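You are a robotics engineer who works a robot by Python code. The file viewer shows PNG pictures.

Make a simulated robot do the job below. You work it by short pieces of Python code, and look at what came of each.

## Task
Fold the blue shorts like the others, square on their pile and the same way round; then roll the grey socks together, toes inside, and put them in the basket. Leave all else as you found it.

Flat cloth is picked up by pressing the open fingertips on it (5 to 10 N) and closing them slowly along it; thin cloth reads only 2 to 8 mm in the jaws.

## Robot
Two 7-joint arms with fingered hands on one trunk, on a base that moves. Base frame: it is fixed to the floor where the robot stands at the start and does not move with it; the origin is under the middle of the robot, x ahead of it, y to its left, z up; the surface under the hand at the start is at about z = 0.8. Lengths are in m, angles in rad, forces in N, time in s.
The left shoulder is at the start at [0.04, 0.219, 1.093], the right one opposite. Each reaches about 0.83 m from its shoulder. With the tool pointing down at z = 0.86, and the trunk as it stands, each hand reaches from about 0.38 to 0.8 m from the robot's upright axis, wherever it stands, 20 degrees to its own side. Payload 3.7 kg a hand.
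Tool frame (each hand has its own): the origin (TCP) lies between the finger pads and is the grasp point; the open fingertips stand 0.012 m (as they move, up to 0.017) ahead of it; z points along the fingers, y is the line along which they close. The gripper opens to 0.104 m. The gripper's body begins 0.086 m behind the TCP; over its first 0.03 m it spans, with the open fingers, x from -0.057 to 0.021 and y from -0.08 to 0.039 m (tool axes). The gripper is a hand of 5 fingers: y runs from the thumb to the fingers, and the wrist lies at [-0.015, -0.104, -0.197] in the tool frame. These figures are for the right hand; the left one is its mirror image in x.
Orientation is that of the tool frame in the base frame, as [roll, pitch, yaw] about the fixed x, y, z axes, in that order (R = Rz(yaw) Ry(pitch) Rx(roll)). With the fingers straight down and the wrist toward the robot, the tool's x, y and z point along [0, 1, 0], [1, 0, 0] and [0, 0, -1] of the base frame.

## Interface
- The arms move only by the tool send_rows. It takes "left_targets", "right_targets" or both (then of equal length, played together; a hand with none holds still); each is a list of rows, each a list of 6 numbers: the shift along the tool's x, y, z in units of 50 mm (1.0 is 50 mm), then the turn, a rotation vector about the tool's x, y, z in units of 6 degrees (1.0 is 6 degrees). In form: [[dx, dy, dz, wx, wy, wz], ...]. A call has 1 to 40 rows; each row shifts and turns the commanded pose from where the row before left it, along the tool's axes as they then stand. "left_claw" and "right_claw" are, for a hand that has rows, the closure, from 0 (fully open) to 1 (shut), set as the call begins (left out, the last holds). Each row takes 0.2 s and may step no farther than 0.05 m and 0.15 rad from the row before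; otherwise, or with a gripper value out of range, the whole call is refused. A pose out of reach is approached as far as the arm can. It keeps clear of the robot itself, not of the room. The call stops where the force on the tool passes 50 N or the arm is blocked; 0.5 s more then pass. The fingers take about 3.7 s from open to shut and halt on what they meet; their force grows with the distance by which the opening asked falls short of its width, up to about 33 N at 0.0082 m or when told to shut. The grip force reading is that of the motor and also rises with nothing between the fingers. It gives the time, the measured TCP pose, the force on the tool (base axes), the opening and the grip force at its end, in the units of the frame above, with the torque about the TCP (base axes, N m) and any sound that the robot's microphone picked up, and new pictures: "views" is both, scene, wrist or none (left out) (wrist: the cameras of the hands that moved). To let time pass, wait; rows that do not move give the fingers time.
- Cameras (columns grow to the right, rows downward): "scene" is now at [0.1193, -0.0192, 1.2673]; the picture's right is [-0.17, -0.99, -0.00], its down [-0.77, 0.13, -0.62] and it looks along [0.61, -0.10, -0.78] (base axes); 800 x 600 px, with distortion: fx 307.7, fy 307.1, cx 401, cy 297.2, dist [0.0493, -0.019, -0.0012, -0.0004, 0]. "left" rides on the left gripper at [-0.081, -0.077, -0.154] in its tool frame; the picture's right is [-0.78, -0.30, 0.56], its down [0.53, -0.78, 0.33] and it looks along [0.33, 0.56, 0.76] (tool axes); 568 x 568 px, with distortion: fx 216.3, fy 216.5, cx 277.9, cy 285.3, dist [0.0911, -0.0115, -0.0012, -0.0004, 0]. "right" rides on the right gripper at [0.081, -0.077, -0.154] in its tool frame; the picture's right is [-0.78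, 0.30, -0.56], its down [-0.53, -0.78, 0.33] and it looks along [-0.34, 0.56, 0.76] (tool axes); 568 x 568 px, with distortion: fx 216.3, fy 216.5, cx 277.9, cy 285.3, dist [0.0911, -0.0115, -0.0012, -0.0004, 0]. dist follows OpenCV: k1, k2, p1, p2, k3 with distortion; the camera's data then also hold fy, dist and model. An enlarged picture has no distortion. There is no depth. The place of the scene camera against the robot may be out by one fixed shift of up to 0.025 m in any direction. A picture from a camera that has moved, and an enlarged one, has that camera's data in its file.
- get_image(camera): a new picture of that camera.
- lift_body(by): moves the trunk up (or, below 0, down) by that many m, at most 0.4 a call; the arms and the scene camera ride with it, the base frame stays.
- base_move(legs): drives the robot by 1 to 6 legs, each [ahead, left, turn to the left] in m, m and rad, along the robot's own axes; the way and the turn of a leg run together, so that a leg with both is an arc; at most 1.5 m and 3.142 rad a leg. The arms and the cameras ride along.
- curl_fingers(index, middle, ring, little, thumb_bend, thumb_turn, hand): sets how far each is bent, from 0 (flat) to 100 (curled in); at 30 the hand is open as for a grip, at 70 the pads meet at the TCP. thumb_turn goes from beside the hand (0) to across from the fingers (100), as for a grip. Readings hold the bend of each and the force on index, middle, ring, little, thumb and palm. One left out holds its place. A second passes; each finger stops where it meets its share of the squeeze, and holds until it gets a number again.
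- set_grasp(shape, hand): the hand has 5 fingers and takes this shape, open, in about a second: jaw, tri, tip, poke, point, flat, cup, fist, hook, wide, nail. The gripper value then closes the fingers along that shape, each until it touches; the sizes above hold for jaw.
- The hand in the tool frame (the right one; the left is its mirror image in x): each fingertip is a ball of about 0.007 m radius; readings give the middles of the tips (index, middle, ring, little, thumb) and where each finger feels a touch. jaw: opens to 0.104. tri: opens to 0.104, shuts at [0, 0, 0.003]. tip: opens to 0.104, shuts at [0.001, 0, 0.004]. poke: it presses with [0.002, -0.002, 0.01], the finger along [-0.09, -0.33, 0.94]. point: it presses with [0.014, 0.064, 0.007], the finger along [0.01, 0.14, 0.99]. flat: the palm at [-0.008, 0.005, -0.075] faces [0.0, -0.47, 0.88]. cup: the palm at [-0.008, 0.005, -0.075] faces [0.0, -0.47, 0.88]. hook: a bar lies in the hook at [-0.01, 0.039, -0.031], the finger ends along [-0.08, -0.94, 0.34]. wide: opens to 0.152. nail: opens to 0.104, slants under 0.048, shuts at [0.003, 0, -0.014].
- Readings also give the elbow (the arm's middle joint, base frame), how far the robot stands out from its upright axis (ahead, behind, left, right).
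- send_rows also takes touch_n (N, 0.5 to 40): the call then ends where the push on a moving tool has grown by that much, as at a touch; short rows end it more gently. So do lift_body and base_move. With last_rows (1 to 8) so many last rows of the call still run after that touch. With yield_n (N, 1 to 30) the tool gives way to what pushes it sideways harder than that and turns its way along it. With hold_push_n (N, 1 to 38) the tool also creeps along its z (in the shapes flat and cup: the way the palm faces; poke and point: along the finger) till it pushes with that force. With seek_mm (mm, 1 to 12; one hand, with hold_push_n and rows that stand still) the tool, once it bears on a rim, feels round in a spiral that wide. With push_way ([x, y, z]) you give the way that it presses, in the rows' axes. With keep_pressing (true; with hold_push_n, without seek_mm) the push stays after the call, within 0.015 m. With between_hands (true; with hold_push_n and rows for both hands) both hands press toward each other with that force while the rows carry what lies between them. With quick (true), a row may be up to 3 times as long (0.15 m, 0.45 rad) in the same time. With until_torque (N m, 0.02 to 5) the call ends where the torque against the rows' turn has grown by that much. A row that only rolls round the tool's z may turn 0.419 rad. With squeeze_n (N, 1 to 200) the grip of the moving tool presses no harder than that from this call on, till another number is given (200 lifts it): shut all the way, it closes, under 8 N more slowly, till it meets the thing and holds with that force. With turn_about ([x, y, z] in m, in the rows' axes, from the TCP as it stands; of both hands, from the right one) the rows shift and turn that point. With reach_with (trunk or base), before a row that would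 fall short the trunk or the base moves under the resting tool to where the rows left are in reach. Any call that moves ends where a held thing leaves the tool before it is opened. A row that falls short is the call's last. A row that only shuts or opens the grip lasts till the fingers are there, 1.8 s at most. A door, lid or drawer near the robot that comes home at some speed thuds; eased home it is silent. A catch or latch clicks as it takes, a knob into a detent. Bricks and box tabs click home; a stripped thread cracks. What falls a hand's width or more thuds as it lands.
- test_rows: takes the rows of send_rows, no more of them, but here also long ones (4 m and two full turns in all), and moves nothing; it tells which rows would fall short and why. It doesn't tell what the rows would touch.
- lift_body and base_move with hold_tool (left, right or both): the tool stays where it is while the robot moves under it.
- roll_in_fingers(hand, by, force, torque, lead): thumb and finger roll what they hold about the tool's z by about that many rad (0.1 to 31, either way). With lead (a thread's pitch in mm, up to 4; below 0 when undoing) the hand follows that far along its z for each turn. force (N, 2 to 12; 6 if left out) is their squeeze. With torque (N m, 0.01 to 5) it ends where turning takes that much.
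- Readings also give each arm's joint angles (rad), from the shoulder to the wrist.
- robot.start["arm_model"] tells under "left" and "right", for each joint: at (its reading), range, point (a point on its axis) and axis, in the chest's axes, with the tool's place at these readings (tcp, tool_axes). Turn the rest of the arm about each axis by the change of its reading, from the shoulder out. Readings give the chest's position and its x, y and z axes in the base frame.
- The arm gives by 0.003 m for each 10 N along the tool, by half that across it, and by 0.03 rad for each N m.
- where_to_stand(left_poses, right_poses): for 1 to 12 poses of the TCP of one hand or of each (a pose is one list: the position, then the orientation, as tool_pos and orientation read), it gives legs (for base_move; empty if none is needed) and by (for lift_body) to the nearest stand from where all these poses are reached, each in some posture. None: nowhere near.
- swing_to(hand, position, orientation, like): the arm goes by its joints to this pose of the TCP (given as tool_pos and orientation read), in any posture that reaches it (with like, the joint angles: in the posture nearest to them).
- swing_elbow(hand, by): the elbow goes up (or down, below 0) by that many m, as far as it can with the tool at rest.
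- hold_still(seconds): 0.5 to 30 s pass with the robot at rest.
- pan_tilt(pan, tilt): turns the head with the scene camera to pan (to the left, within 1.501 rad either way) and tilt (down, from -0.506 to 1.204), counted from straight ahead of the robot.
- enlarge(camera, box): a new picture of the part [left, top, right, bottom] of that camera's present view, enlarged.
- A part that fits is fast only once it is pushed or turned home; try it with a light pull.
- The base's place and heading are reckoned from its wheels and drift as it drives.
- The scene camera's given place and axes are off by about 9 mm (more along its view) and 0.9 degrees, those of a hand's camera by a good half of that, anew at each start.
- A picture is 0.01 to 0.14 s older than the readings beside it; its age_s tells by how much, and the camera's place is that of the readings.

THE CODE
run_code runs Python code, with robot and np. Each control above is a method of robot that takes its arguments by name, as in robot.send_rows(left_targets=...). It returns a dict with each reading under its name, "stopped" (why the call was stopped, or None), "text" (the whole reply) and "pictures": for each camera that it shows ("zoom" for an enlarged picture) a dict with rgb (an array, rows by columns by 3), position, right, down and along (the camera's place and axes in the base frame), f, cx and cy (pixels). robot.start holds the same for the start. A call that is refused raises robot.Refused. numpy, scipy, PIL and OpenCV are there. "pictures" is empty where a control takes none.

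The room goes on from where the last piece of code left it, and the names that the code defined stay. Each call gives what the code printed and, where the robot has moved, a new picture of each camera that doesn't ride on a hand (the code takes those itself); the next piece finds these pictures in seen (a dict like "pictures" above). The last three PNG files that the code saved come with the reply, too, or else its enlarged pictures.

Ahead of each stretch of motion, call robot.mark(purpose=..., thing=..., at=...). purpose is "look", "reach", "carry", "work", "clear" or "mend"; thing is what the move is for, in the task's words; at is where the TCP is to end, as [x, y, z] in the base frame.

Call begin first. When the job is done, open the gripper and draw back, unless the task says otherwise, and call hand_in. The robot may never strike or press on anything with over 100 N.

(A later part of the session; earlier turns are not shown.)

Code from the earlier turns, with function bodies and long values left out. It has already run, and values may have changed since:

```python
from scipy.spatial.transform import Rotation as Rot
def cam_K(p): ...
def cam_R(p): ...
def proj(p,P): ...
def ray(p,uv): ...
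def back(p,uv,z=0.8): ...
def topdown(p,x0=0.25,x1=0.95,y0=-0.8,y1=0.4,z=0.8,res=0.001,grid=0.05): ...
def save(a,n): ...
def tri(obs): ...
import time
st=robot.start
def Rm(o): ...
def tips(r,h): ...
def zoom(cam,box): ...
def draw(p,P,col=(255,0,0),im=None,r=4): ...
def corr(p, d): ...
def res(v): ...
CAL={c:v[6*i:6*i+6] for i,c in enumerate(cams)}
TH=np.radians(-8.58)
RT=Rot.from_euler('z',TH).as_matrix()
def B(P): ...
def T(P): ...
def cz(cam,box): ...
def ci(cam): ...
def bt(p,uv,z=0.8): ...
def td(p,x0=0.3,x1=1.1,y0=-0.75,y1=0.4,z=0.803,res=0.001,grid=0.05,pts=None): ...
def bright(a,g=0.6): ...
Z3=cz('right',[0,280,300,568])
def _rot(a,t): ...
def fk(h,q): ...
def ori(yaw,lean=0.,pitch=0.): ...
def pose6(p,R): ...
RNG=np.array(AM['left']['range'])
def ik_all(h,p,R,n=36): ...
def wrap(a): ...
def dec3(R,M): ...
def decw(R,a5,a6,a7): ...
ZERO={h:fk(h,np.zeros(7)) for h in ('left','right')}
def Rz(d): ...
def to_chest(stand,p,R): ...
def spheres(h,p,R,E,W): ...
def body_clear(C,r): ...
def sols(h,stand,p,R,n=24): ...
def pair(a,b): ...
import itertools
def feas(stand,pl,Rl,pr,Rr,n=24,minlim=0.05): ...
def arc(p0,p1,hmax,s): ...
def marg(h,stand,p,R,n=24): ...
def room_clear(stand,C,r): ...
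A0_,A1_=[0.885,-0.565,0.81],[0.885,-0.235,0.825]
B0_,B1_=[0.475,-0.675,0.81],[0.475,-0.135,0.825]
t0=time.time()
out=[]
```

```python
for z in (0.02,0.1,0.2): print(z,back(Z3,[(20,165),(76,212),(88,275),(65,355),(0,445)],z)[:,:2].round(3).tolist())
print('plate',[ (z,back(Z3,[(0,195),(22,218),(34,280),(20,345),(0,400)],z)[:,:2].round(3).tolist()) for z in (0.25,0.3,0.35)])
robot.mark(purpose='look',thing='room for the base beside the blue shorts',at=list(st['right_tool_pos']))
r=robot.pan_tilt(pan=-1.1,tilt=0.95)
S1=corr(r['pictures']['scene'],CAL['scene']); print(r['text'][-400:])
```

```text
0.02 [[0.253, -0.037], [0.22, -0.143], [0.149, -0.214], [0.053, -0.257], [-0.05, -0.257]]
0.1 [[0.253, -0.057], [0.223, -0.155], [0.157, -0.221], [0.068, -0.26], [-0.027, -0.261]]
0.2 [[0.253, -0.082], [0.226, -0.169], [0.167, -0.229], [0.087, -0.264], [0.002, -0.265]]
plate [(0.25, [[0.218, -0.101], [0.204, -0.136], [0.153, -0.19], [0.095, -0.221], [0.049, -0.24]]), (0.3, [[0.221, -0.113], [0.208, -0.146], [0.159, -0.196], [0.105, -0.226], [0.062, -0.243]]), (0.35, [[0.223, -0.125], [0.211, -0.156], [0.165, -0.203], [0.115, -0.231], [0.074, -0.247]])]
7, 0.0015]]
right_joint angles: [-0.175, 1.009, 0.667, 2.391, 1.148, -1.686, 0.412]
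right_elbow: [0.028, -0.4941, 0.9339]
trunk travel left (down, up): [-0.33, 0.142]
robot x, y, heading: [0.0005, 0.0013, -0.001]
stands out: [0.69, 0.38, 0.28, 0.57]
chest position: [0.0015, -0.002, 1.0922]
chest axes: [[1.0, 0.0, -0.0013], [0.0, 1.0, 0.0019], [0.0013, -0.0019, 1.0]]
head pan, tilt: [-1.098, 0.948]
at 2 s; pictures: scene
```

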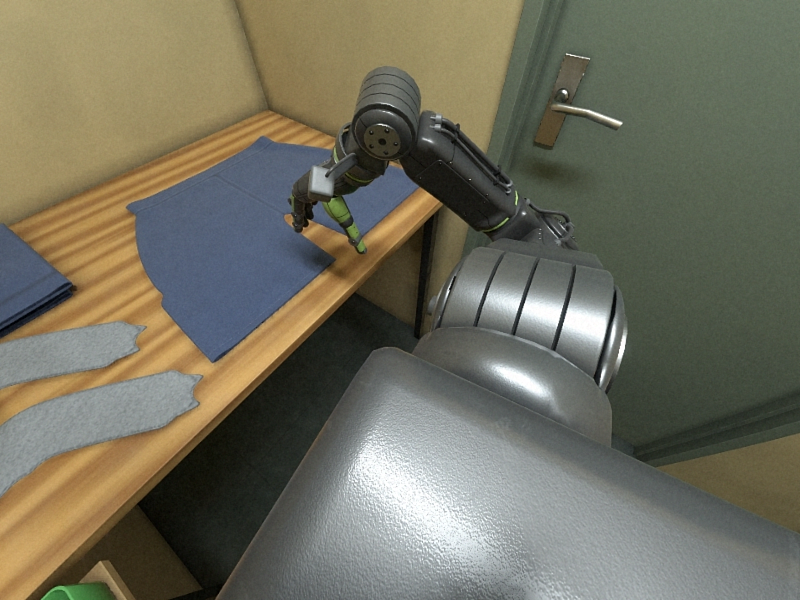

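```python
def onplane(p,uv,axis,val):
    o=T(p['position']); d=ray(p,uv)@RT
    return o+d*((val-o[axis])/d[:,axis])[:,None]
print('handle',onplane(S1,[(562,97),(620,125)],1,-0.76))
def room_clear(stand,C,r):
    Cw=C@Rz(stand[2]).T+np.array([stand[0],stand[1],stand[3]])
    r=r.copy(); r[1:4]+=0.015
    dr=(Cw[:,1]+0.735-r); dr[7:]+=0.02
    dl=(0.365-Cw[:,1]-r).min(); db=(1.07-Cw[:,0]-r).min()
    dt=(np.hypot(np.maximum(0.365-Cw[:8,0],0),np.maximum(Cw[:8,2]-0.8,0))-r[:8]).min()
    return min(dr.min(),dl,db,dt)
A0_,A1_=[0.875,-0.56,0.81],[0.87,-0.245,0.825]; B0_,B1_=[0.49,-0.668,0.81],[0.525,-0.134,0.825]
out=[]
for u,vv,hd,zc in itertools.product((0.16,0.18),(-0.22,-0.26,-0.3),(-40,-46,-52,-58),(1.09,)):
    stand=(u,vv,hd,zc)
    l0=marg('left',stand,A0_,ori(-40,0)); 
    S=sols('right',stand,B0_,ori(0,12),72); ok=[x for x in S if min(x['body'],x['room'],x['lim']*.15)>0.01]
    rm=marg('right',stand,[0.525,-0.40,1.05],ori(45,0))
    if l0[0]>0.01: print(stand,round(l0[0],3),round(l0[1]['q'][3],2),len(ok),ok[0]['E'] if ok else '',ok[-1]['E'] if ok else '',round(rm[0],3))
print()
for u,vv,hd,zc in itertools.product((0.18,0.2),(-0.08,-0.14,-0.2),(-10,-20,-30),(1.09,)):
    stand=(u,vv,hd,zc)
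    print(stand,[round(marg(*a)[0],3) for a in (('left',stand,[0.87,-0.40,0.94],ori(-55,0,10)),('left',stand,A1_,ori(-70,0)),('right',stand,[0.525,-0.40,1.05],ori(45,0)),('right',stand,B1_,ori(80,0)))])
```

```text
handle [[ 0.1928 -0.76    1.0277]
 [ 0.0852 -0.76    1.0094]]
(0.16, -0.22, -52, 1.09) 0.043 0.73 13 [ 0.1644 -0.6416  1.1991] [ 0.1794 -0.5043  0.8486] 0.056
(0.16, -0.22, -58, 1.09) 0.063 0.93 18 [ 0.1595 -0.6211  1.1922] [ 0.1714 -0.5018  0.8621] 0.048
(0.16, -0.26, -40, 1.09) 0.015 0.45 7 [ 0.138  -0.6366  0.8484] [ 0.1894 -0.5322  0.8172] 0.024
(0.16, -0.26, -46, 1.09) 0.046 0.76 7 [ 0.1246 -0.6486  0.8718] [ 0.1698 -0.5516  0.8286] 0.037
(0.16, -0.26, -52, 1.09) 0.066 0.96 7 [ 0.1183 -0.6414  0.8846] [ 0.1611 -0.5507  0.8402] 0.046
(0.16, -0.26, -58, 1.09) 0.081 1.11 9 [ 0.1732 -0.6442  1.2087] [ 0.1537 -0.5473  0.8528] 0.039
(0.16, -0.3, -40, 1.09) 0.047 0.77 4 [ 0.1513 -0.64    0.8292] [ 0.1725 -0.5834  0.8127] 0.027
(0.16, -0.3, -46, 1.09) 0.067 0.97 4 [ 0.143  -0.6391  0.8408] [ 0.1634 -0.5853  0.8227] 0.032
(0.16, -0.3, -52, 1.09) 0.083 1.13 4 [ 0.1352 -0.6352  0.8529] [ 0.1549 -0.5845  0.8337] 0.036
(0.16, -0.3, -58, 1.09) 0.095 1.25 5 [ 0.123  -0.6433  0.8749] [ 0.1475 -0.5812  0.8454] 0.031
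(0.18, -0.22, -46, 1.09) 0.035 0.65 10 [ 0.1146 -0.6389  0.8932] [ 0.1953 -0.5053  0.829 ] 0.049
(0.18, -0.22, -52, 1.09) 0.058 0.88 11 [ 0.105  -0.6417  0.9196] [ 0.1853 -0.5056  0.8401] 0.052
(0.18, -0.22, -58, 1.09) 0.075 1.05 16 [ 0.1677 -0.6244  1.202 ] [ 0.1768 -0.5035  0.8527] 0.057
(0.18, -0.26, -40, 1.09) 0.038 0.68 7 [ 0.1405 -0.6388  0.8444] [ 0.1954 -0.5328  0.8107] 0.021
(0.18, -0.26, -46, 1.09) 0.061 0.91 7 [ 0.133  -0.6367  0.8566] [ 0.1848 -0.5358  0.8199] 0.031
(0.18, -0.26, -52, 1.09) 0.078 1.08 8 [ 0.1201 -0.6458  0.8808] [ 0.1753 -0.5365  0.8302] 0.04
(0.18, -0.26, -58, 1.09) 0.092 1.22 8 [ 0.1096 -0.6488  0.9061] [ 0.158  -0.5502  0.8448] 0.048
(0.18, -0.3, -40, 1.09) 0.062 0.92 4 [ 0.1548 -0.6423  0.8247] [ 0.1775 -0.5848  0.807 ] 0.025
(0.18, -0.3, -46, 1.09) 0.079 1.09 4 [ 0.1463 -0.6423  0.836 ] [ 0.1681 -0.5874  0.8165] 0.028
(0.18, -0.3, -52, 1.09) 0.093 1.23 4 [ 0.1383 -0.6393  0.8478] [ 0.1594 -0.5874  0.827 ] 0.032
(0.18, -0.3, -58, 1.09) 0.105 1.35 5 [ 0.1254 -0.6487  0.8702] [ 0.1516 -0.5848  0.8382] 0.036

(0.18, -0.08, -10, 1.09) [-1, -1, np.float64(0.053), np.float64(0.046)]
(0.18, -0.08, -20, 1.09) [-1, -1, np.float64(0.064), np.float64(0.061)]
(0.18, -0.08, -30, 1.09) [np.float64(0.006), np.float64(0.049), 0.081, np.float64(0.076)]
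(0.18, -0.14, -10, 1.09) [-1, -1, np.float64(0.042), np.float64(0.052)]
(0.18, -0.14, -20, 1.09) [-1, np.float64(0.031), 0.032, np.float64(0.067)]
(0.18, -0.14, -30, 1.09) [np.float64(0.055), np.float64(0.068), 0.06, 0.066]
(0.18, -0.2, -10, 1.09) [-1, -1, 0.011, np.float64(0.062)]
(0.18, -0.2, -20, 1.09) [np.float64(0.046), np.float64(0.05), np.float64(0.022), 0.068]
(0.18, -0.2, -30, 1.09) [np.float64(0.079), np.float64(0.08), 0.033, 0.041]
(0.2, -0.08, -10, 1.09) [-1, -1, np.float64(0.047), np.float64(0.038)]
(0.2, -0.08, -20, 1.09) [-1, np.float64(0.024), np.float64(0.059), np.float64(0.053)]
(0.2, -0.08, -30, 1.09) [np.float64(0.034), np.float64(0.066), np.float64(0.074), np.float64(0.068)]
(0.2, -0.14, -10, 1.09) [-1, -1, np.float64(0.036), np.float64(0.044)]
(0.2, -0.14, -20, 1.09) [np.float64(0.03), np.float64(0.052), 0.034, np.float64(0.059)]
(0.2, -0.14, -30, 1.09) [np.float64(0.069), np.float64(0.082), 0.058, 0.07]
(0.2, -0.2, -10, 1.09) [np.float64(0.017), np.float64(0.028), 0.013, np.float64(0.055)]
(0.2, -0.2, -20, 1.09) [np.float64(0.063), np.float64(0.068), np.float64(0.015), np.float64(0.068)]
(0.2, -0.2, -30, 1.09) [np.float64(0.091), np.float64(0.093), 0.031, 0.044]
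at 2 s; pictures: none, as the robot has not moved
```

```python
OT=np.zeros(3)
def B(P): return np.array(P,float)@RT.T+OT
def T(P): return (np.array(P,float)-OT)@RT
def onplane(p,uv,axis,val):
    o=T(p['position']); d=ray(p,uv)@RT
    return o+d*((val-o[axis])/d[:,axis])[:,None]
LAST=dict(st); LOG=[]
def upd(r):
    for k,x in r.items():
        if k not in('pictures','text'): LAST[k]=x
    LOG.append({k:x for k,x in r.items() if k!='pictures'}); return r
def cur(h): return T(LAST[h+'_tool_pos']),RT.T@Rm(LAST[h+'_orientation'])
def stand_now():
    x,y,hd=LAST['robot x, y, heading']; p=T([x,y,0]); return (p[0],p[1],np.degrees(hd-TH),LAST['chest position'][2])
def yawof(R): return np.degrees(np.arctan2(R[1,1],R[0,1]))
def show(r=None,hands=('left','right')):
    if r is not None: print('stopped:',r['stopped'],'t',r.get('time'))
    for h in hands:
        p,R=cur(h)
        print(h,'p',p.round(4),'yaw %.0f'%yawof(R),'z',R[:,2].round(2),'F',(np.array(LAST[h+'_force'])@RT).round(1),'w',LAST[h+'_grip_width'],'gf',LAST[h+'_gripper_force'],'ff',LAST[h+'_finger forces'],'\n    elbow',T(LAST[h+'_elbow']).round(3),'q',LAST[h+'_joint angles'])
    print('stand',np.round(stand_now(),3))
def extra(r):
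    print('\n'.join(l for l in r['text'].split('\n') if not l.startswith(('left_','right_','time','trunk','robot x','stands','chest','head'))))
def rows_from(p,R,poses):
    out=[]
    for p2,R2 in poses:
        p2=np.array(p2,float)
        out.append(list(map(float,np.r_[R.T@(p2-p)/0.05,Rot.from_matrix(R.T@R2).as_rotvec()/np.radians(6)]))); p,R=p2,R2
    return out
from scipy.spatial.transform import Slerp
from scipy.interpolate import PchipInterpolator
def plen(p,R,wps,step,ang):
    L=[0]
    for p2,R2 in wps:
        L.append(L[-1]+max(np.linalg.norm(np.array(p2)-p)/step,Rot.from_matrix(R.T@R2).magnitude()/ang,1e-3)); p,R=np.array(p2,float),R2
    return np.array(L)
def sample(p,R,wps,n,L):
    P=np.array([p]+[w[0] for w in wps],float); Rs=Rot.from_matrix(np.array([R]+[w[1] for w in wps]))
    s=np.linspace(0,1,n+1)[1:]*L[-1]; s[-1]=L[-1]
    pp=PchipInterpolator(L,P)(s) if len(P)>2 else P[0]+np.outer(s/L[-1],P[1]-P[0])
    return list(zip(pp,Slerp(L,Rs)(np.minimum(s,L[-1])).as_matrix()))
def plan(left=None,right=None,step=0.035,ang=0.12,n=None,start=None):
    W={h:w for h,w in (('left',left),('right',right)) if w}
    c={h:(start[h] if start and h in start else cur(h)) for h in W}
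    Ls={h:plen(*c[h],W[h],step,ang) for h in W}
    if len(W)==2 and len(left)==len(right):
        d=np.maximum(np.diff(Ls['left']),np.diff(Ls['right'])); L=np.r_[0,np.cumsum(d)]; Ls={h:L for h in W}
    n=n or max(1,int(np.ceil(max(L[-1] for L in Ls.values()))))
    while True:
        PS={h:sample(*c[h],W[h],n,Ls[h]) for h in W}
        rows={h+'_targets':rows_from(*c[h],PS[h]) for h in W}
        if all(np.linalg.norm(x[:3])<0.995 and np.linalg.norm(x[3:])<1.42 for v_ in rows.values() for x in v_): break
        n+=1
    return rows,PS
def move(left=None,right=None,step=0.035,ang=0.12,n=None,hold=0,start=None,**kw):
    rows,PS=plan(left,right,step,ang,n,start)
    for k in rows: rows[k]+=[[0.]*6]*hold
    N=len(next(iter(rows.values())))
    for i in range(0,N,40):
        r=upd(robot.send_rows(**{k:x[i:i+40] for k,x in rows.items()},**kw))
        if r['stopped']: break
    return r
def test(left=None,right=None,step=0.035,ang=0.12,n=None):
    rows,PS=plan(left,right,step,ang,n); r=robot.test_rows(**rows); print(len(next(iter(rows.values()))),'rows:',r['text']); return r
def rob(p,yaw,lean=0,pitch=0,stand=None):
    s=stand or stand_now(); return (Rz(s[2])@np.array(p,float)+[s[0],s[1],0],ori(yaw+s[2],lean,pitch))
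def leg_to(u,vv,hd):
    s=stand_now(); d=(Rz(s[2]).T@np.array([u-s[0],vv-s[1],0]))[:2]; th=np.radians(hd-s[2])
    V=np.eye(2) if abs(th)<1e-4 else np.array([[np.sin(th),-(1-np.cos(th))],[1-np.cos(th),np.sin(th)]])/th
    return list(map(float,np.r_[np.linalg.solve(V,d),th]))
def mark(purpose,thing,at): robot.mark(purpose=purpose,thing=thing,at=list(map(float,B(at))))
upd(r); show()
Lw=[rob([0.55,0.14,0.96],8)]; Rw=[rob([0.44,-0.06,0.93],45,10)]
print(Lw[0][0],Rw[0][0],leg_to(0.16,-0.245,-55))
tt=test(Lw,Rw)
```

```text
left p [0.6036 0.1074 0.9913] yaw 8 z [-0.    0.01 -1.  ] F [-0.   0.1  0.1] w 0.1037 gf 0.2 ff [0.1, 0.0, 0.1, 0.0, 0.1, 0.0] 
    elbow [0.313 0.246 1.008] q [1.25, -0.035, -0.623, 1.285, 0.323, -1.799, 0.614]
right p [ 0.391  -0.3268  0.9213] yaw 8 z [-0.    0.01 -1.  ] F [-0.1 -0.   0.1] w 0.1037 gf 0.0 ff [0.0, 0.0, 0.0, 0.0, 0.0, 0.0] 
    elbow [ 0.101 -0.484  0.934] q [-0.175, 1.009, 0.667, 2.391, 1.148, -1.686, 0.412]
stand [0.    0.001 8.523 1.092]
[0.5235 0.2213 0.96  ] [0.4443 0.0072 0.93  ] [0.256904073173593, -0.17203798881734594, -1.1086803384179946]
10 rows: every row is in reach
left fingertips at the last pose, as now bent (base frame): [[0.608, 0.144, 0.958], [0.607, 0.161, 0.957], [0.605, 0.178, 0.961], [0.6, 0.192, 0.98], [0.491, 0.134, 0.959]]
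right fingertips at the last pose, as now bent (base frame): [[0.477, -0.014, 0.928], [0.49, -0.025, 0.93], [0.501, -0.037, 0.937], [0.508, -0.046, 0.958], [0.398, -0.1, 0.93]]
at 2 s; pictures: scene
```

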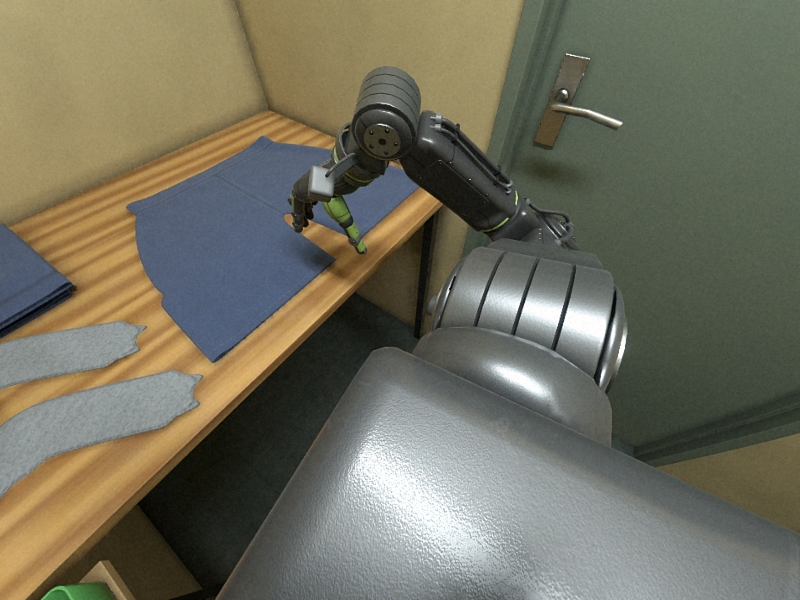

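```python
mark('reach','blue shorts',Rw[0][0])
rows,PS=plan(Lw,Rw)
r=upd(robot.send_rows(**{k:x[:5] for k,x in rows.items()},left_claw=0.25,right_claw=0.25)); show(r)
if T(LAST['left_elbow'])[1]<0.262:
    r=upd(robot.send_rows(**{k:x[5:] for k,x in rows.items()})); show(r)
print(LAST['stands out'])
```

```text
stopped: stopped in row 5 (left hand): the arm was blocked (forearm on something outside); the commanded pose is now the measured one t 3.0
left p [0.579  0.1394 0.9826] yaw 11 z [ 0.    0.01 -1.  ] F [-0.2 -0.   0.1] w 0.0764 gf 0.1 ff [0.1, 0.0, 0.0, 0.1, 0.0, 0.0] 
    elbow [0.303 0.301 1.007] q [1.251, 0.148, -0.759, 1.459, 0.496, -1.824, 0.766]
right p [ 0.405  -0.231   0.9239] yaw 22 z [ 0.04 -0.05 -1.  ] F [ 0.1 -0.1 -0.5] w 0.0764 gf 0.2 ff [0.1, 0.0, 0.0, 0.0, 0.0, 0.1] 
    elbow [ 0.167 -0.499  0.997] q [0.304, 1.232, -0.021, 2.457, 1.134, -1.511, 0.613]
stand [0.    0.001 8.523 1.091]
[0.67, 0.38, 0.33, 0.6]
at 3 s; pictures: scene
```

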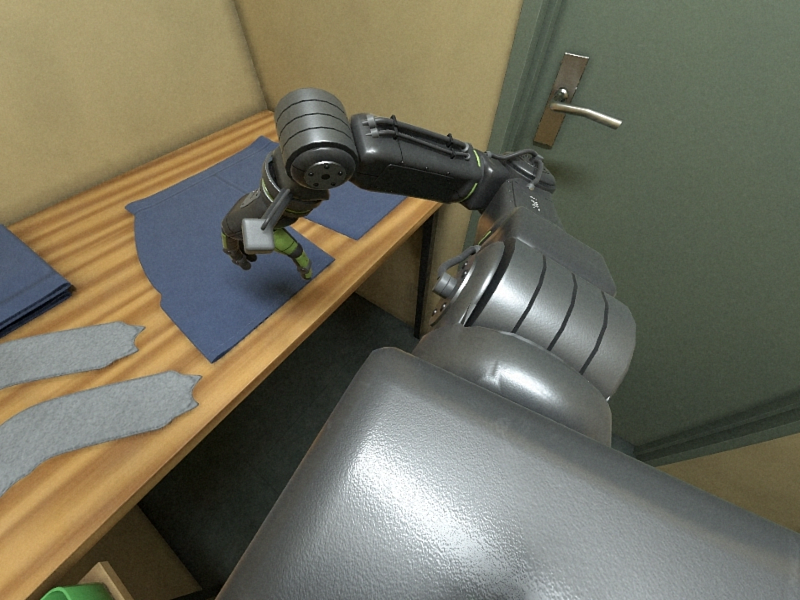

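```python
def jac(h,q):
    p,R,P,A=fk(h,q); return p,R,np.vstack([np.cross(A,p-P).T,A.T]),P
def follow(h,q,poses,w=np.ones(7),k=0.,qref=None,sub=4):
    q=np.array(q,float); out=[]
    for p2,R2 in poses:
        for it in range(sub):
            p,R,J,P=jac(h,q)
            e=np.r_[p2-p,Rot.from_matrix(R2@R.T).as_rotvec()]/(max(1,sub-1-it))
            Wi=np.diag(1/w); Jp=Wi@J.T@np.linalg.inv(J@Wi@J.T+1e-5*np.eye(6))
            q=q+Jp@e
            if k and it<sub-1: q=q+(np.eye(7)-Jp@J)@(k/(sub-1)*(qref-q))
        out.append(q.copy())
    return out
for h in ('left','right'):
    q0=np.array(st[h+'_joint angles']); q1=np.array(LAST[h+'_joint angles'])
    p0,R0,_,P0=jac(h,q0); p1,R1,J1,P1=jac(h,q1)
    poses=sample(p0,R0,[(p1,R1)],5,np.array([0,1.]))
    qq=follow(h,q0,poses)[-1]
    nv=np.linalg.svd(J1)[2][-1]
    print(h,'\n start',q0,'\n real ',q1,'\n pinv ',qq,'\n null',nv,'diff along null',(q1-qq)@nv,'\n elbow real',P1[3],'pinv',fk(h,qq)[2][3], 'mid pull',(RNG.mean(1)-q1)@nv)
print(r['text'][:300])
```

```text
left 
 start [ 1.25  -0.033 -0.621  1.286  0.323 -1.799  0.614] 
 real  [ 1.251  0.148 -0.759  1.459  0.496 -1.824  0.766] 
 pinv  [ 1.173   0.0522 -0.6032  1.459   0.3216 -1.8769  0.6391] 
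 null [ 0.2886  0.3011 -0.5394  0.0001  0.5696  0.2129  0.4065] diff along null 0.29759702081030837 
 elbow real [ 0.343   0.2542 -0.0849] pinv [ 0.3377  0.2262 -0.1071] mid pull -0.4328918278167875
right 
 start [-0.175  1.009  0.668  2.391  1.148 -1.686  0.41 ] 
 real  [ 0.304  1.232 -0.021  2.457  1.134 -1.511  0.613] 
 pinv  [ 0.3055  1.2503 -0.031   2.457   1.1384 -1.4932  0.6213] 
 null [ 0.0409  0.6339 -0.3347  0.0001  0.1544  0.6146  0.2879] diff along null -0.028993270176664067 
 elbow real [ 0.0894 -0.5163 -0.0934] pinv [ 0.0879 -0.5181 -0.0882] mid pull 0.49966150208122556
time: 3.0
left_tool_pos: [0.5933, 0.0515, 0.9826]
left_orientation: [3.136, -0.007, 1.606]
left_force: [-0.2, 0.0, 0.1]
left_moment: [0.0, 0.0, -0.02]
left_grip_width: 0.0764
left_gripper_force: 0.1
left_shape: jaw
left_bend: [40.0, 40.0, 40.0, 41.0, 41.0, 99.0]
left_finger forces: [0.1, 0.0, 0.0, 0
at 3 s; pictures: none, as the robot has not moved
```

```python
def follow(h,q,poses,m=0.19,sub=5):
    q=np.array(q,float); out=[]
    mm=np.full(7,m); mm[3]=0.03
    for p2,R2 in poses:
        for it in range(sub):
            p,R,J,P=jac(h,q)
            e=np.r_[p2-p,Rot.from_matrix(R2@R.T).as_rotvec()]/(max(1,sub-2-it))
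            Jp=J.T@np.linalg.inv(J@J.T+2e-5*np.eye(6)); q=q+np.clip(Jp@e,-0.3,0.3)
            viol=np.maximum(RNG[:,0]+mm-q,0)-np.maximum(q-RNG[:,1]+mm,0); viol[3]=0
            if np.any(viol) and it<sub-1:
                nv=np.linalg.svd(J)[2][-1]; g=viol@nv; den=((viol!=0)*nv**2).sum()+1e-3
                q=q+nv*np.clip(g/den,-0.06,0.06)
            q=np.clip(q,RNG[:,0],RNG[:,1])
        out.append(q.copy())
    return out
def evalq(h,stand,q,ptgt=None):
    p,R,P,A=fk(h,q); C,r=spheres(h,p,R,P[3],P[5])
    return dict(q=q,C=C,r=r,body=body_clear(C,r),room=room_clear(stand,C,r),err=0 if ptgt is None else np.linalg.norm(p-ptgt),
                E=P[3]@Rz(stand[2]).T+np.array([stand[0],stand[1],stand[3]]),lim=float(np.min(np.minimum(q-RNG[:,0],RNG[:,1]-q)[[0,1,2,4,5,6]])))
def simulate(PS,stand=None,q0=None,verbose=True,stands=None):
    stand=stand or stand_now(); ev={}
    for h in ('left','right'):
        q=np.array(q0[h] if q0 else LAST[h+'_joint angles'])
        n=len(next(iter(PS.values()))); sts=stands or [stand]*n
        if h in PS:
            pc=[to_chest(s,p,R) for s,(p,R) in zip(sts,PS[h])]
            ev[h]=[evalq(h,s,x,t[0]) for s,x,t in zip(sts,follow(h,q,pc),pc)]
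        else: ev[h]=[evalq(h,s,q) for s in sts]
    pr=min(pair(a,b) for a,b in zip(ev['left'],ev['right']))
    if verbose:
        for h in ev:
            e=ev[h]; print('  sim %-5s room %.3f body %.3f lim %.2f err %.3f'%(h,min(x['room'] for x in e),min(x['body'] for x in e),min(x['lim'] for x in e),max(x['err'] for x in e)),'E',e[-1]['E'].round(3),'q',e[-1]['q'].round(2))
        print('  sim pair %.3f'%pr)
    return ev,pr
q0=np.array(st['left_joint angles']); q1=np.array(LAST['left_joint angles'])
p0,R0,_,_=jac('left',q0); p1,R1,_,_=jac('left',q1)
print(follow('left',q0,sample(p0,R0,[(p1,R1)],5,np.array([0,1.])))[-1],q1)
for zc in (1.09,1.15,1.21):
  for stand in ((0.16,-0.245,-55,zc),(0.17,-0.21,-60,zc),(0.17,-0.27,-48,zc)):
    print(stand)
    for y,l in ((0,12),(0,0),(-20,8)):
        S=sols('right',stand,B0_,ori(y,l),72); ok=[x for x in S if min(x['body'],x['room'])>0.01 and x['lim']>0.2]
        print('  R',y,l,len(ok),(ok[0]['E'].round(2),ok[-1]['E'].round(2),np.round([x['q'][5] for x in ok],2)) if ok else '')
    S=sols('left',stand,A0_,ori(-40,0),72); ok=[x for x in S if min(x['body'],x['room'])>0.01 and x['lim']>0.2]
    print('  L',len(ok),ok[0]['q'][3].round(2) if ok else '')
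```

```text
[ 1.2602  0.1575 -0.7762  1.459   0.514  -1.8171  0.7788] [ 1.251  0.148 -0.759  1.459  0.496 -1.824  0.766]
(0.16, -0.245, -55, 1.09)
  R 0 12 10 (array([ 0.11, -0.64,  0.91]), array([ 0.17, -0.52,  0.85]), array([-1.29, -1.33, -1.37, -1.4 , -1.44, -1.46, -1.49, -1.51, -1.53, -1.55]))
  R 0 0 0 
  R -20 8 10 (array([ 0.12, -0.65,  0.92]), array([ 0.17, -0.52,  0.85]), array([-1.38, -1.41, -1.44, -1.47, -1.49, -1.51, -1.53, -1.54, -1.55, -1.56]))
  L 53 0.97
(0.17, -0.21, -60, 1.09)
  R 0 12 21 (array([ 0.14, -0.63,  1.17]), array([ 0.17, -0.51,  0.87]), array([-0.34, -0.4 , -0.46, -0.52, -0.58, -0.91, -0.96, -1.01, -1.06, -1.1 , -1.15, -1.19, -1.23, -1.27, -1.31, -1.35, -1.38, -1.41, -1.43, -1.46, -1.48]))
  R 0 0 0 
  R -20 8 26 (array([ 0.16, -0.61,  1.18]), array([ 0.17, -0.51,  0.87]), array([-0.47, -0.53, -0.59, -0.64, -0.7 , -0.75, -0.8 , -0.86, -0.91, -0.96, -1.01, -1.05, -1.1 , -1.14, -1.18, -1.22, -1.26, -1.3 , -1.33, -1.36, -1.39,
       -1.41, -1.43, -1.45, -1.47, -1.48]))
  L 52 1.0
(0.17, -0.27, -48, 1.09)
  R 0 12 7 (array([ 0.13, -0.65,  0.87]), array([ 0.17, -0.55,  0.83]), array([-1.47, -1.51, -1.54, -1.57, -1.59, -1.61, -1.63]))
  R 0 0 0 
  R -20 8 6 (array([ 0.14, -0.64,  0.86]), array([ 0.17, -0.55,  0.83]), array([-1.58, -1.6 , -1.62, -1.64, -1.65, -1.65]))
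  L 41 0.96
(0.16, -0.245, -55, 1.15)
  R 0 12 10 (array([ 0.09, -0.65,  0.97]), array([ 0.14, -0.53,  0.89]), array([-1.09, -1.13, -1.17, -1.2 , -1.23, -1.26, -1.29, -1.32, -1.34, -1.36]))
  R 0 0 0 
  R -20 8 9 (array([ 0.11, -0.64,  0.97]), array([ 0.14, -0.53,  0.9 ]), array([-1.22, -1.25, -1.28, -1.3 , -1.32, -1.34, -1.36, -1.37, -1.38]))
  L 53 0.87
(0.17, -0.21, -60, 1.15)
  R 0 12 26 (array([ 0.15, -0.63,  1.18]), array([ 0.15, -0.49,  0.91]), array([-0.3 , -0.35, -0.41, -0.46, -0.51, -0.57, -0.62, -0.67, -0.72, -0.77, -0.82, -0.86, -0.91, -0.95, -0.99, -1.03, -1.07, -1.11, -1.15, -1.18, -1.21,
       -1.24, -1.27, -1.29, -1.31, -1.33]))
  R 0 0 0 
  R -20 8 25 (array([ 0.16, -0.63,  1.18]), array([ 0.15, -0.49,  0.91]), array([-0.5 , -0.55, -0.6 , -0.65, -0.7 , -0.74, -0.79, -0.83, -0.88, -0.92, -0.96, -1.  , -1.04, -1.08, -1.11, -1.14, -1.17, -1.2 , -1.23, -1.25, -1.27,
       -1.29, -1.3 , -1.32, -1.33]))
  L 53 0.9
(0.17, -0.27, -48, 1.15)
  R 0 12 7 (array([ 0.11, -0.65,  0.92]), array([ 0.14, -0.55,  0.87]), array([-1.29, -1.32, -1.35, -1.38, -1.4 , -1.43, -1.44]))
  R 0 0 0 
  R -20 8 6 (array([ 0.12, -0.64,  0.91]), array([ 0.14, -0.55,  0.87]), array([-1.41, -1.43, -1.44, -1.46, -1.47, -1.47]))
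  L 46 0.85
(0.16, -0.245, -55, 1.21)
  R 0 12 11 (array([ 0.09, -0.65,  1.03]), array([ 0.12, -0.53,  0.95]), array([-0.89, -0.92, -0.96, -0.99, -1.02, -1.05, -1.08, -1.11, -1.13, -1.16, -1.18]))
  R 0 0 0 
  R -20 8 11 (array([ 0.1 , -0.64,  1.03]), array([ 0.13, -0.52,  0.94]), array([-1.03, -1.06, -1.08, -1.11, -1.13, -1.15, -1.17, -1.18, -1.19, -1.2 , -1.21]))
  L 54 0.68
(0.17, -0.21, -60, 1.21)
  R 0 12 25 (array([ 0.16, -0.63,  1.2 ]), array([ 0.14, -0.49,  0.96]), array([-0.26, -0.3 , -0.35, -0.4 , -0.44, -0.49, -0.54, -0.58, -0.63, -0.67, -0.71, -0.75, -0.79, -0.83, -0.87, -0.9 , -0.94, -0.97, -1.  , -1.03, -1.06,
       -1.09, -1.11, -1.13, -1.15]))
  R 0 0 0 
  R -20 8 24 (array([ 0.17, -0.62,  1.19]), array([ 0.14, -0.49,  0.96]), array([-0.46, -0.5 , -0.55, -0.59, -0.63, -0.67, -0.71, -0.75, -0.78, -0.82, -0.85, -0.89, -0.92, -0.95, -0.98, -1.  , -1.03, -1.05, -1.07, -1.09, -1.11,
       -1.12, -1.14, -1.15]))
  L 54 0.72
(0.17, -0.27, -48, 1.21)
  R 0 12 8 (array([ 0.09, -0.64,  0.97]), array([ 0.13, -0.53,  0.92]), array([-1.11, -1.14, -1.16, -1.19, -1.21, -1.23, -1.25, -1.27]))
  R 0 0 0 
  R -20 8 8 (array([ 0.11, -0.65,  0.98]), array([ 0.13, -0.54,  0.92]), array([-1.21, -1.23, -1.25, -1.26, -1.27, -1.28, -1.29, -1.29]))
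  L 54 0.66
at 3 s; pictures: none, as the robot has not moved
```

```python
mark('reach','blue shorts',[0.49,-0.63,0.93])
r=upd(robot.base_move(legs=[leg_to(0.08,-0.09,-20)])); show(r); extra(r)
r=upd(robot.lift_body(by=0.09)); show(r); print(LAST['stands out'],LAST['chest position'])
r=upd(robot.pan_tilt(pan=0.45,tilt=0.9))
S1s=(0.165,-0.21,-61,LAST['chest position'][2])
def via(stand_to,p,R,stand_from=None):
    s=stand_from or stand_now(); Rb=Rz(s[2]-stand_to[2])
    return Rb@(np.array(p,float)-[stand_to[0],stand_to[1],0])+[s[0],s[1],0],Rb@R
Lw=[via(S1s,[0.855,-0.54,0.93],ori(-40))]; Rw=[via(S1s,[0.49,-0.62,0.92],ori(0,12))]
rows,PS=plan(Lw,Rw); ev,_=simulate(PS); print(len(PS['left']))
for h in ev: print(h,{k:x for k,x in evalq(h,S1s,ev[h][-1]['q']).items() if k in('room','E','body')})
```

```text
stopped: None t 5.2
left p [ 0.6578 -0.2462  0.9815] yaw -18 z [ 0.01  0.01 -1.  ] F [-0.2  0.1  0. ] w 0.0771 gf 0.1 ff [0.0, 0.1, 0.0, 0.0, 0.0, 0.0] 
    elbow [0.491 0.029 1.007] q [1.251, 0.145, -0.761, 1.457, 0.494, -1.824, 0.766]
right p [ 0.3293 -0.4885  0.9236] yaw -7 z [ 0.01 -0.06 -1.  ] F [ 0.  -0.3 -0.1] w 0.0775 gf 0.1 ff [0.0, 0.0, 0.0, 0.0, 0.0, 0.0] 
    elbow [-0.01  -0.609  0.997] q [0.297, 1.234, -0.014, 2.456, 1.134, -1.51, 0.611]
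stand [  0.08   -0.09  -19.839   1.091]
the left forearm leant on something, up to 7 N
stops so far: 1
stopped: None t 6.9
left p [ 0.6587 -0.2452  1.0708] yaw -18 z [ 0.    0.01 -1.  ] F [ 0.1 -0.1  0. ] w 0.0771 gf 0.0 ff [0.1, 0.0, 0.1, 0.0, 0.1, 0.0] 
    elbow [0.491 0.029 1.096] q [1.25, 0.148, -0.761, 1.459, 0.494, -1.824, 0.768]
right p [ 0.3294 -0.4879  1.0138] yaw -7 z [ 0.01 -0.06 -1.  ] F [ 0.2  0.  -0.2] w 0.0775 gf 0.1 ff [0.0, 0.0, 0.0, 0.1, 0.0, 0.0] 
    elbow [-0.01  -0.609  1.088] q [0.295, 1.236, -0.012, 2.459, 1.136, -1.51, 0.613]
stand [  0.08   -0.09  -19.839   1.182]
[0.67, 0.33, 0.33, 0.6] [0.0683, -0.1053, 1.1816]
  sim left  room 0.055 body 0.121 lim 0.21 err 0.000 E [0.45  0.235 1.05 ] q [ 0.91  0.75 -0.5   1.21  0.62 -1.3   0.45]
  sim right room 0.057 body 0.089 lim 0.37 err 0.000 E [ 0.292 -0.417  1.018] q [ 0.99  0.11 -1.01  1.54  0.72 -1.31 -0.02]
  sim pair 0.204
12
left {'body': np.float64(0.17789920189082983), 'room': np.float64(0.1537684963342483), 'E': array([ 0.657 , -0.2087,  1.0496])}
right {'body': np.float64(0.08902291987499286), 'room': np.float64(0.06451980241737394), 'E': array([ 0.1088, -0.5955,  1.0181])}
at 9 s; pictures: scene
```

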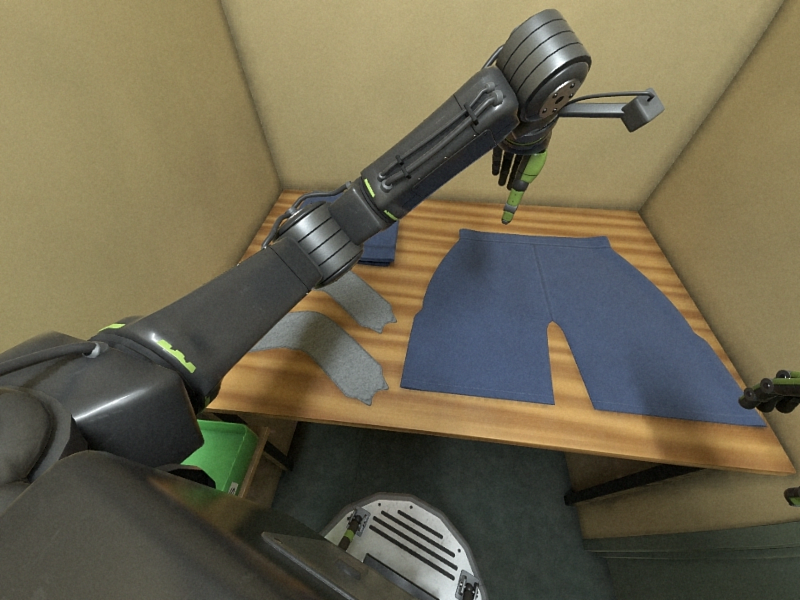

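```python
S2=corr(seen['scene'],CAL['scene']); save(td(S2),'td.png')
s0=stand_now()
def arc_stands(s0,s1,n):
    th=np.radians(s1[2]-s0[2]); d=(Rz(s0[2]).T@np.array([s1[0]-s0[0],s1[1]-s0[1],0]))[:2]
    Vf=lambda t: np.eye(2) if abs(t)<1e-5 else np.array([[np.sin(t),-(1-np.cos(t))],[1-np.cos(t),np.sin(t)]])/t
    w=np.linalg.solve(Vf(th),d); out=[]
    for f in np.linspace(0,1,n+1)[1:]:
        q=Rz(s0[2])[:2,:2]@(Vf(th*f)@w*f); out.append((s0[0]+q[0],s0[1]+q[1],s0[2]+f*(s1[2]-s0[2]),s0[3]+f*(s1[3]-s0[3])))
    return out
def chain(steps,stand=None):
    """offline run of ('move',L,R) / ('hold',stand) / ('ride',stand) steps"""
    stand=stand or stand_now(); c={h:cur(h) for h in('left','right')}; q={h:np.array(LAST[h+'_joint angles']) for h in c}
    for s in steps:
        print(s[0])
        if s[0]=='move':
            rows,PS=plan(s[1],s[2],start=c); ev,_=simulate(PS,stand,q)
            for h in PS: c[h]=PS[h][-1]
        else:
            sts=arc_stands(stand,s[1],12); hs=s[2] if len(s)>2 else (('left','right') if s[0]=='hold' else ())
            PS={h:([c[h]]*12 if h in hs else [via(stand,*c[h],stand_from=x) for x in sts]) for h in c}
            ev,_=simulate(PS,stand,q,stands=sts); stand=s[1]; c={h:PS[h][-1] for h in c}
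        q={h:ev[h][-1]['q'] for h in ev}
    return c,q
fin=('move',[([0.86,-0.545,0.90],ori(-40)),(A0_,ori(-40))],[([0.49,-0.66,0.88],ori(0,12)),(B0_,ori(0,12))])
print('--- A'); chain([('move',[([0.72,-0.25,1.0],ori(-28))],[([0.47,-0.52,0.95],ori(0,12))]),('hold',S1s),fin]);
print('--- B'); chain([('move',Lw,Rw),('ride',S1s),fin]);
```

```text
--- A
move
  sim left  room 0.206 body 0.114 lim 0.27 err 0.000 E [0.485 0.036 1.081] q [ 1.2   0.15 -0.77  1.17  0.55 -1.46  0.49]
  sim right room 0.057 body 0.173 lim 0.48 err 0.000 E [ 0.11  -0.576  1.027] q [ 0.7   0.84 -0.54  1.96  0.76 -1.46  0.24]
  sim pair 0.203
hold
  sim left  room 0.137 body 0.124 lim 0.19 err 0.000 E [0.585 0.034 1.012] q [-0.36  0.94  0.86  2.39  0.87 -1.82  0.7 ]
  sim right room 0.084 body 0.074 lim 0.44 err 0.000 E [ 0.124 -0.576  1.001] q [ 0.93  0.04 -1.05  1.85  0.59 -1.56  0.21]
  sim pair 0.203
move
  sim left  room 0.118 body 0.158 lim 0.30 err 0.000 E [ 0.634 -0.243  1.028] q [ 0.89  0.61 -0.59  0.81  0.6  -0.93  0.38]
  sim right room 0.039 body 0.075 lim 0.46 err 0.000 E [ 0.101 -0.574  0.985] q [ 0.86  0.1  -1.01  1.24  0.69 -1.02 -0.24]
  sim pair 0.207
--- B
move
  sim left  room 0.055 body 0.121 lim 0.21 err 0.000 E [0.45  0.235 1.05 ] q [ 0.91  0.75 -0.5   1.21  0.62 -1.3   0.45]
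  sim right room 0.057 body 0.089 lim 0.37 err 0.000 E [ 0.292 -0.417  1.018] q [ 0.99  0.11 -1.01  1.54  0.72 -1.31 -0.02]
  sim pair 0.204
ride
  sim left  room 0.085 body 0.178 lim 0.71 err 0.000 E [ 0.657 -0.209  1.05 ] q [ 0.91  0.75 -0.5   1.21  0.62 -1.3   0.45]
  sim right room 0.065 body 0.089 lim 0.51 err 0.000 E [ 0.109 -0.595  1.018] q [ 0.99  0.11 -1.01  1.54  0.72 -1.31 -0.02]
  sim pair 0.204
move
  sim left  room 0.118 body 0.156 lim 0.75 err 0.000 E [ 0.632 -0.245  1.025] q [ 0.88  0.6  -0.55  0.81  0.57 -0.94  0.36]
  sim right room 0.039 body 0.078 lim 0.51 err 0.000 E [ 0.099 -0.578  0.99 ] q [ 0.88  0.11 -1.04  1.24  0.72 -1.   -0.22]
  sim pair 0.216
at 9 s; pictures: td.png
```

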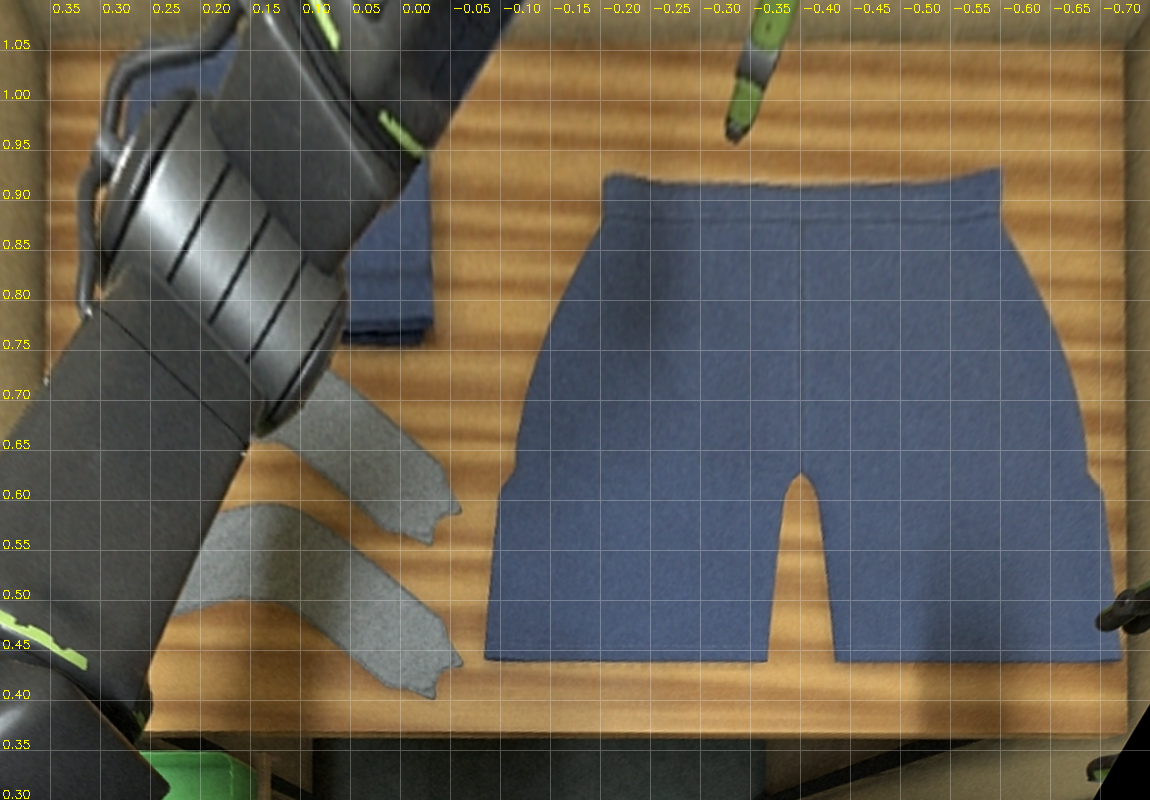

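```python
mark('reach','blue shorts',[0.47,-0.52,0.95])
r=move([([0.72,-0.25,1.0],ori(-28))],[([0.47,-0.52,0.95],ori(0,12))]); show(r)
if not r['stopped'] and T(LAST['right_elbow'])[1]>-0.62:
    r=upd(robot.base_move(legs=[leg_to(*S1s[:3])],hold_tool='both')); show(r); extra(r)
```

```text
stopped: None t 11.1
left p [ 0.7196 -0.2482  1.0017] yaw -28 z [-0.  0. -1.] F [ 0.1 -0.2  0.2] w 0.0771 gf 0.1 ff [0.0, 0.0, 0.0, 0.0, 0.0, 0.0] 
    elbow [0.494 0.051 1.092] q [1.237, 0.223, -0.88, 1.218, 0.651, -1.442, 0.559]
right p [ 0.4698 -0.5189  0.9509] yaw -0 z [-0.   -0.21 -0.98] F [-0.1  0.2 -0.1] w 0.0775 gf 0.0 ff [0.0, 0.0, 0.1, 0.1, 0.0, 0.0] 
    elbow [ 0.111 -0.581  1.028] q [0.703, 0.848, -0.545, 1.988, 0.754, -1.477, 0.265]
stand [  0.08   -0.09  -19.839   1.182]
stopped: None t 16.0
left p [ 0.7191 -0.2557  1.0006] yaw -29 z [-0.  0. -1.] F [ 0.  -0.1  0. ] w 0.0771 gf 0.0 ff [0.1, 0.0, 0.0, 0.0, 0.0, 0.0] 
    elbow [0.615 0.086 1.106] q [0.656, 1.244, -0.449, 2.149, 0.916, -1.562, 0.981]
right p [ 0.464  -0.5226  0.9518] yaw -1 z [-0.01 -0.21 -0.98] F [-0.   0.1 -0.3] w 0.0775 gf 0.0 ff [0.1, 0.1, 0.0, 0.1, 0.0, 0.0] 
    elbow [ 0.119 -0.579  1.001] q [0.904, 0.291, -0.901, 1.929, 0.621, -1.583, 0.232]
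stand [  0.147  -0.169 -48.487   1.182]
stops so far: 1
cut short: leg 1
at 16 s; pictures: scene
```

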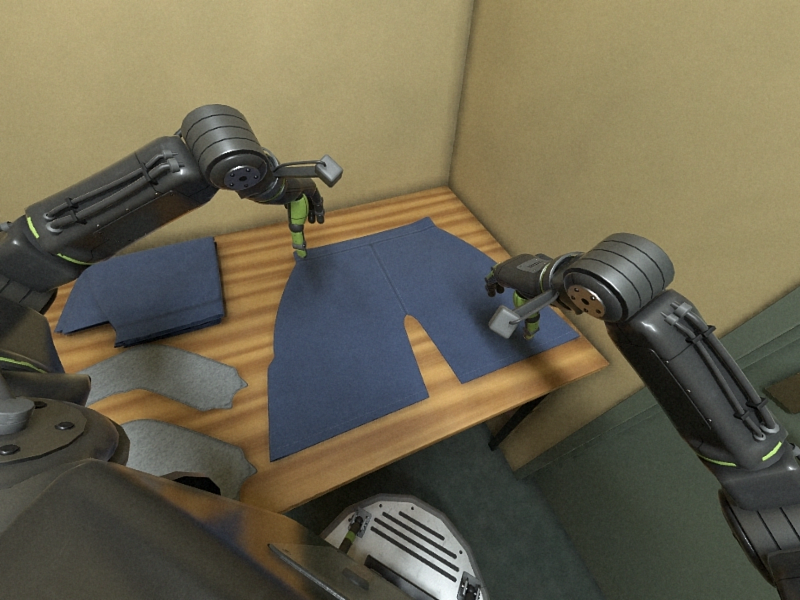

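```python
S3=corr(seen['scene'],CAL['scene'])
c,q=chain([('ride',S1s)]); print({h:c[h][0] for h in c})
r=upd(robot.base_move(legs=[leg_to(*S1s[:3])])); show(r); extra(r)
S4=ci('scene'); save(td(S4),'td.png')
```

```text
ride
  sim left  room 0.217 body 0.229 lim 0.45 err 0.000 E [ 0.677 -0.063  1.105] q [ 0.65  1.24 -0.45  2.14  0.92 -1.56  0.97]
  sim right room 0.056 body 0.106 lim 0.43 err 0.000 E [ 0.051 -0.604  1.002] q [ 0.9   0.28 -0.9   1.92  0.62 -1.58  0.23]
  sim pair 0.203
{'left': array([ 0.7048, -0.4184,  1.0006]), 'right': array([ 0.3979, -0.6237,  0.9518])}
stopped: None t 17.6
left p [ 0.7032 -0.4185  1.0003] yaw -42 z [-0.  0. -1.] F [-0.2 -0.4  0.1] w 0.0771 gf 0.1 ff [0.0, 0.1, 0.0, 0.0, 0.0, 0.0] 
    elbow [ 0.677 -0.062  1.106] q [0.658, 1.243, -0.45, 2.147, 0.916, -1.564, 0.979]
right p [ 0.3964 -0.6234  0.9513] yaw -14 z [-0.05 -0.2  -0.98] F [-0.2  0.2 -0.3] w 0.0775 gf 0.0 ff [0.0, 0.0, 0.1, 0.1, 0.1, 0.0] 
    elbow [ 0.047 -0.602  1.002] q [0.904, 0.291, -0.901, 1.927, 0.623, -1.583, 0.23]
stand [  0.164  -0.205 -60.92    1.182]
stops so far: 1
at 18 s; pictures: scene, td.png
```

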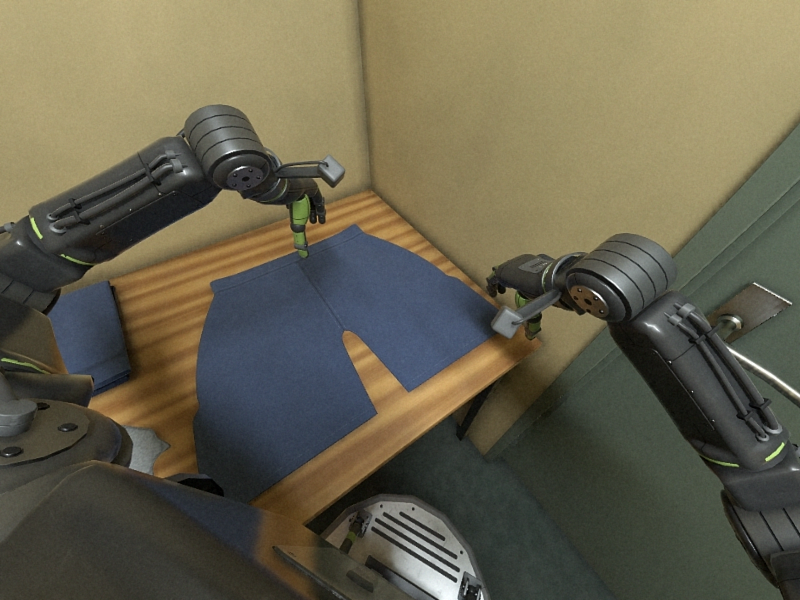

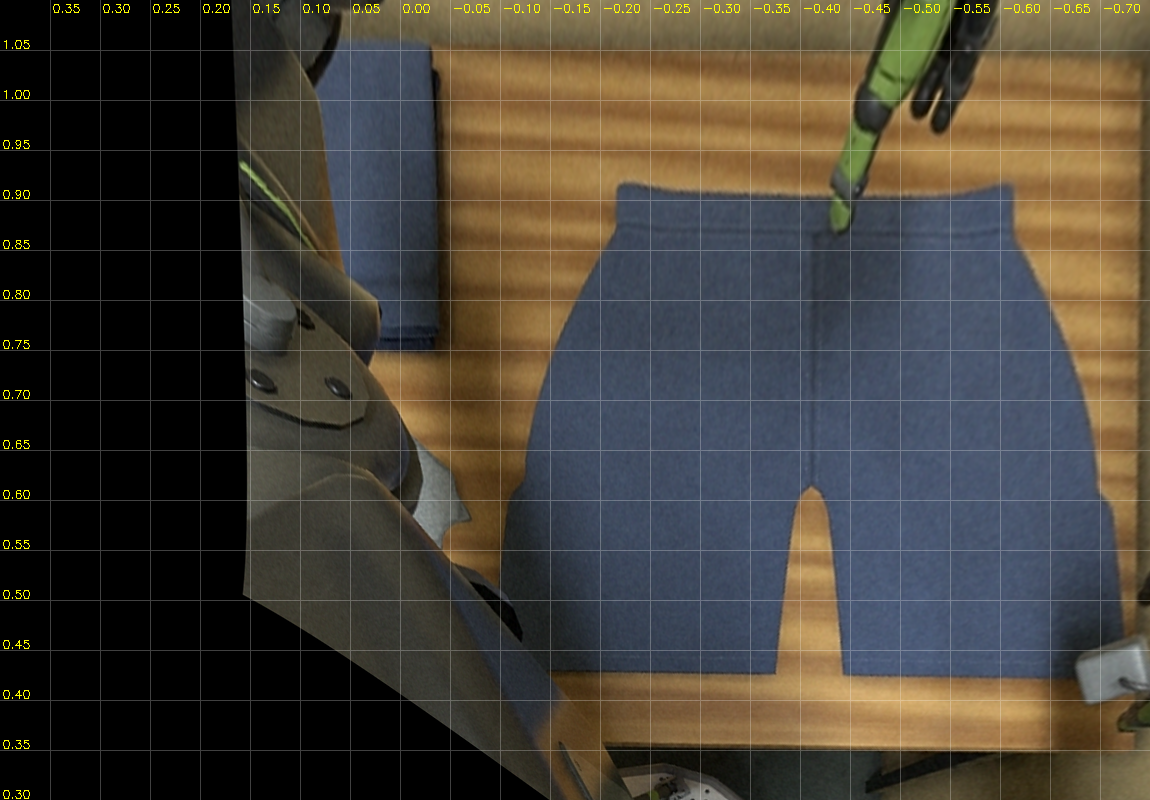

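```python
L1=ci('left');R1=ci('right')
save(td(L1,0.35,1.1,-0.78,-0.05),'z1.png');save(td(R1,0.3,1.05,-0.78,-0.05),'z2.png'); save(np.hstack([L1['rgb'],R1['rgb']]),'z3.png')
```

```text
at 18 s; pictures: z1.png, z2.png, z3.png
```

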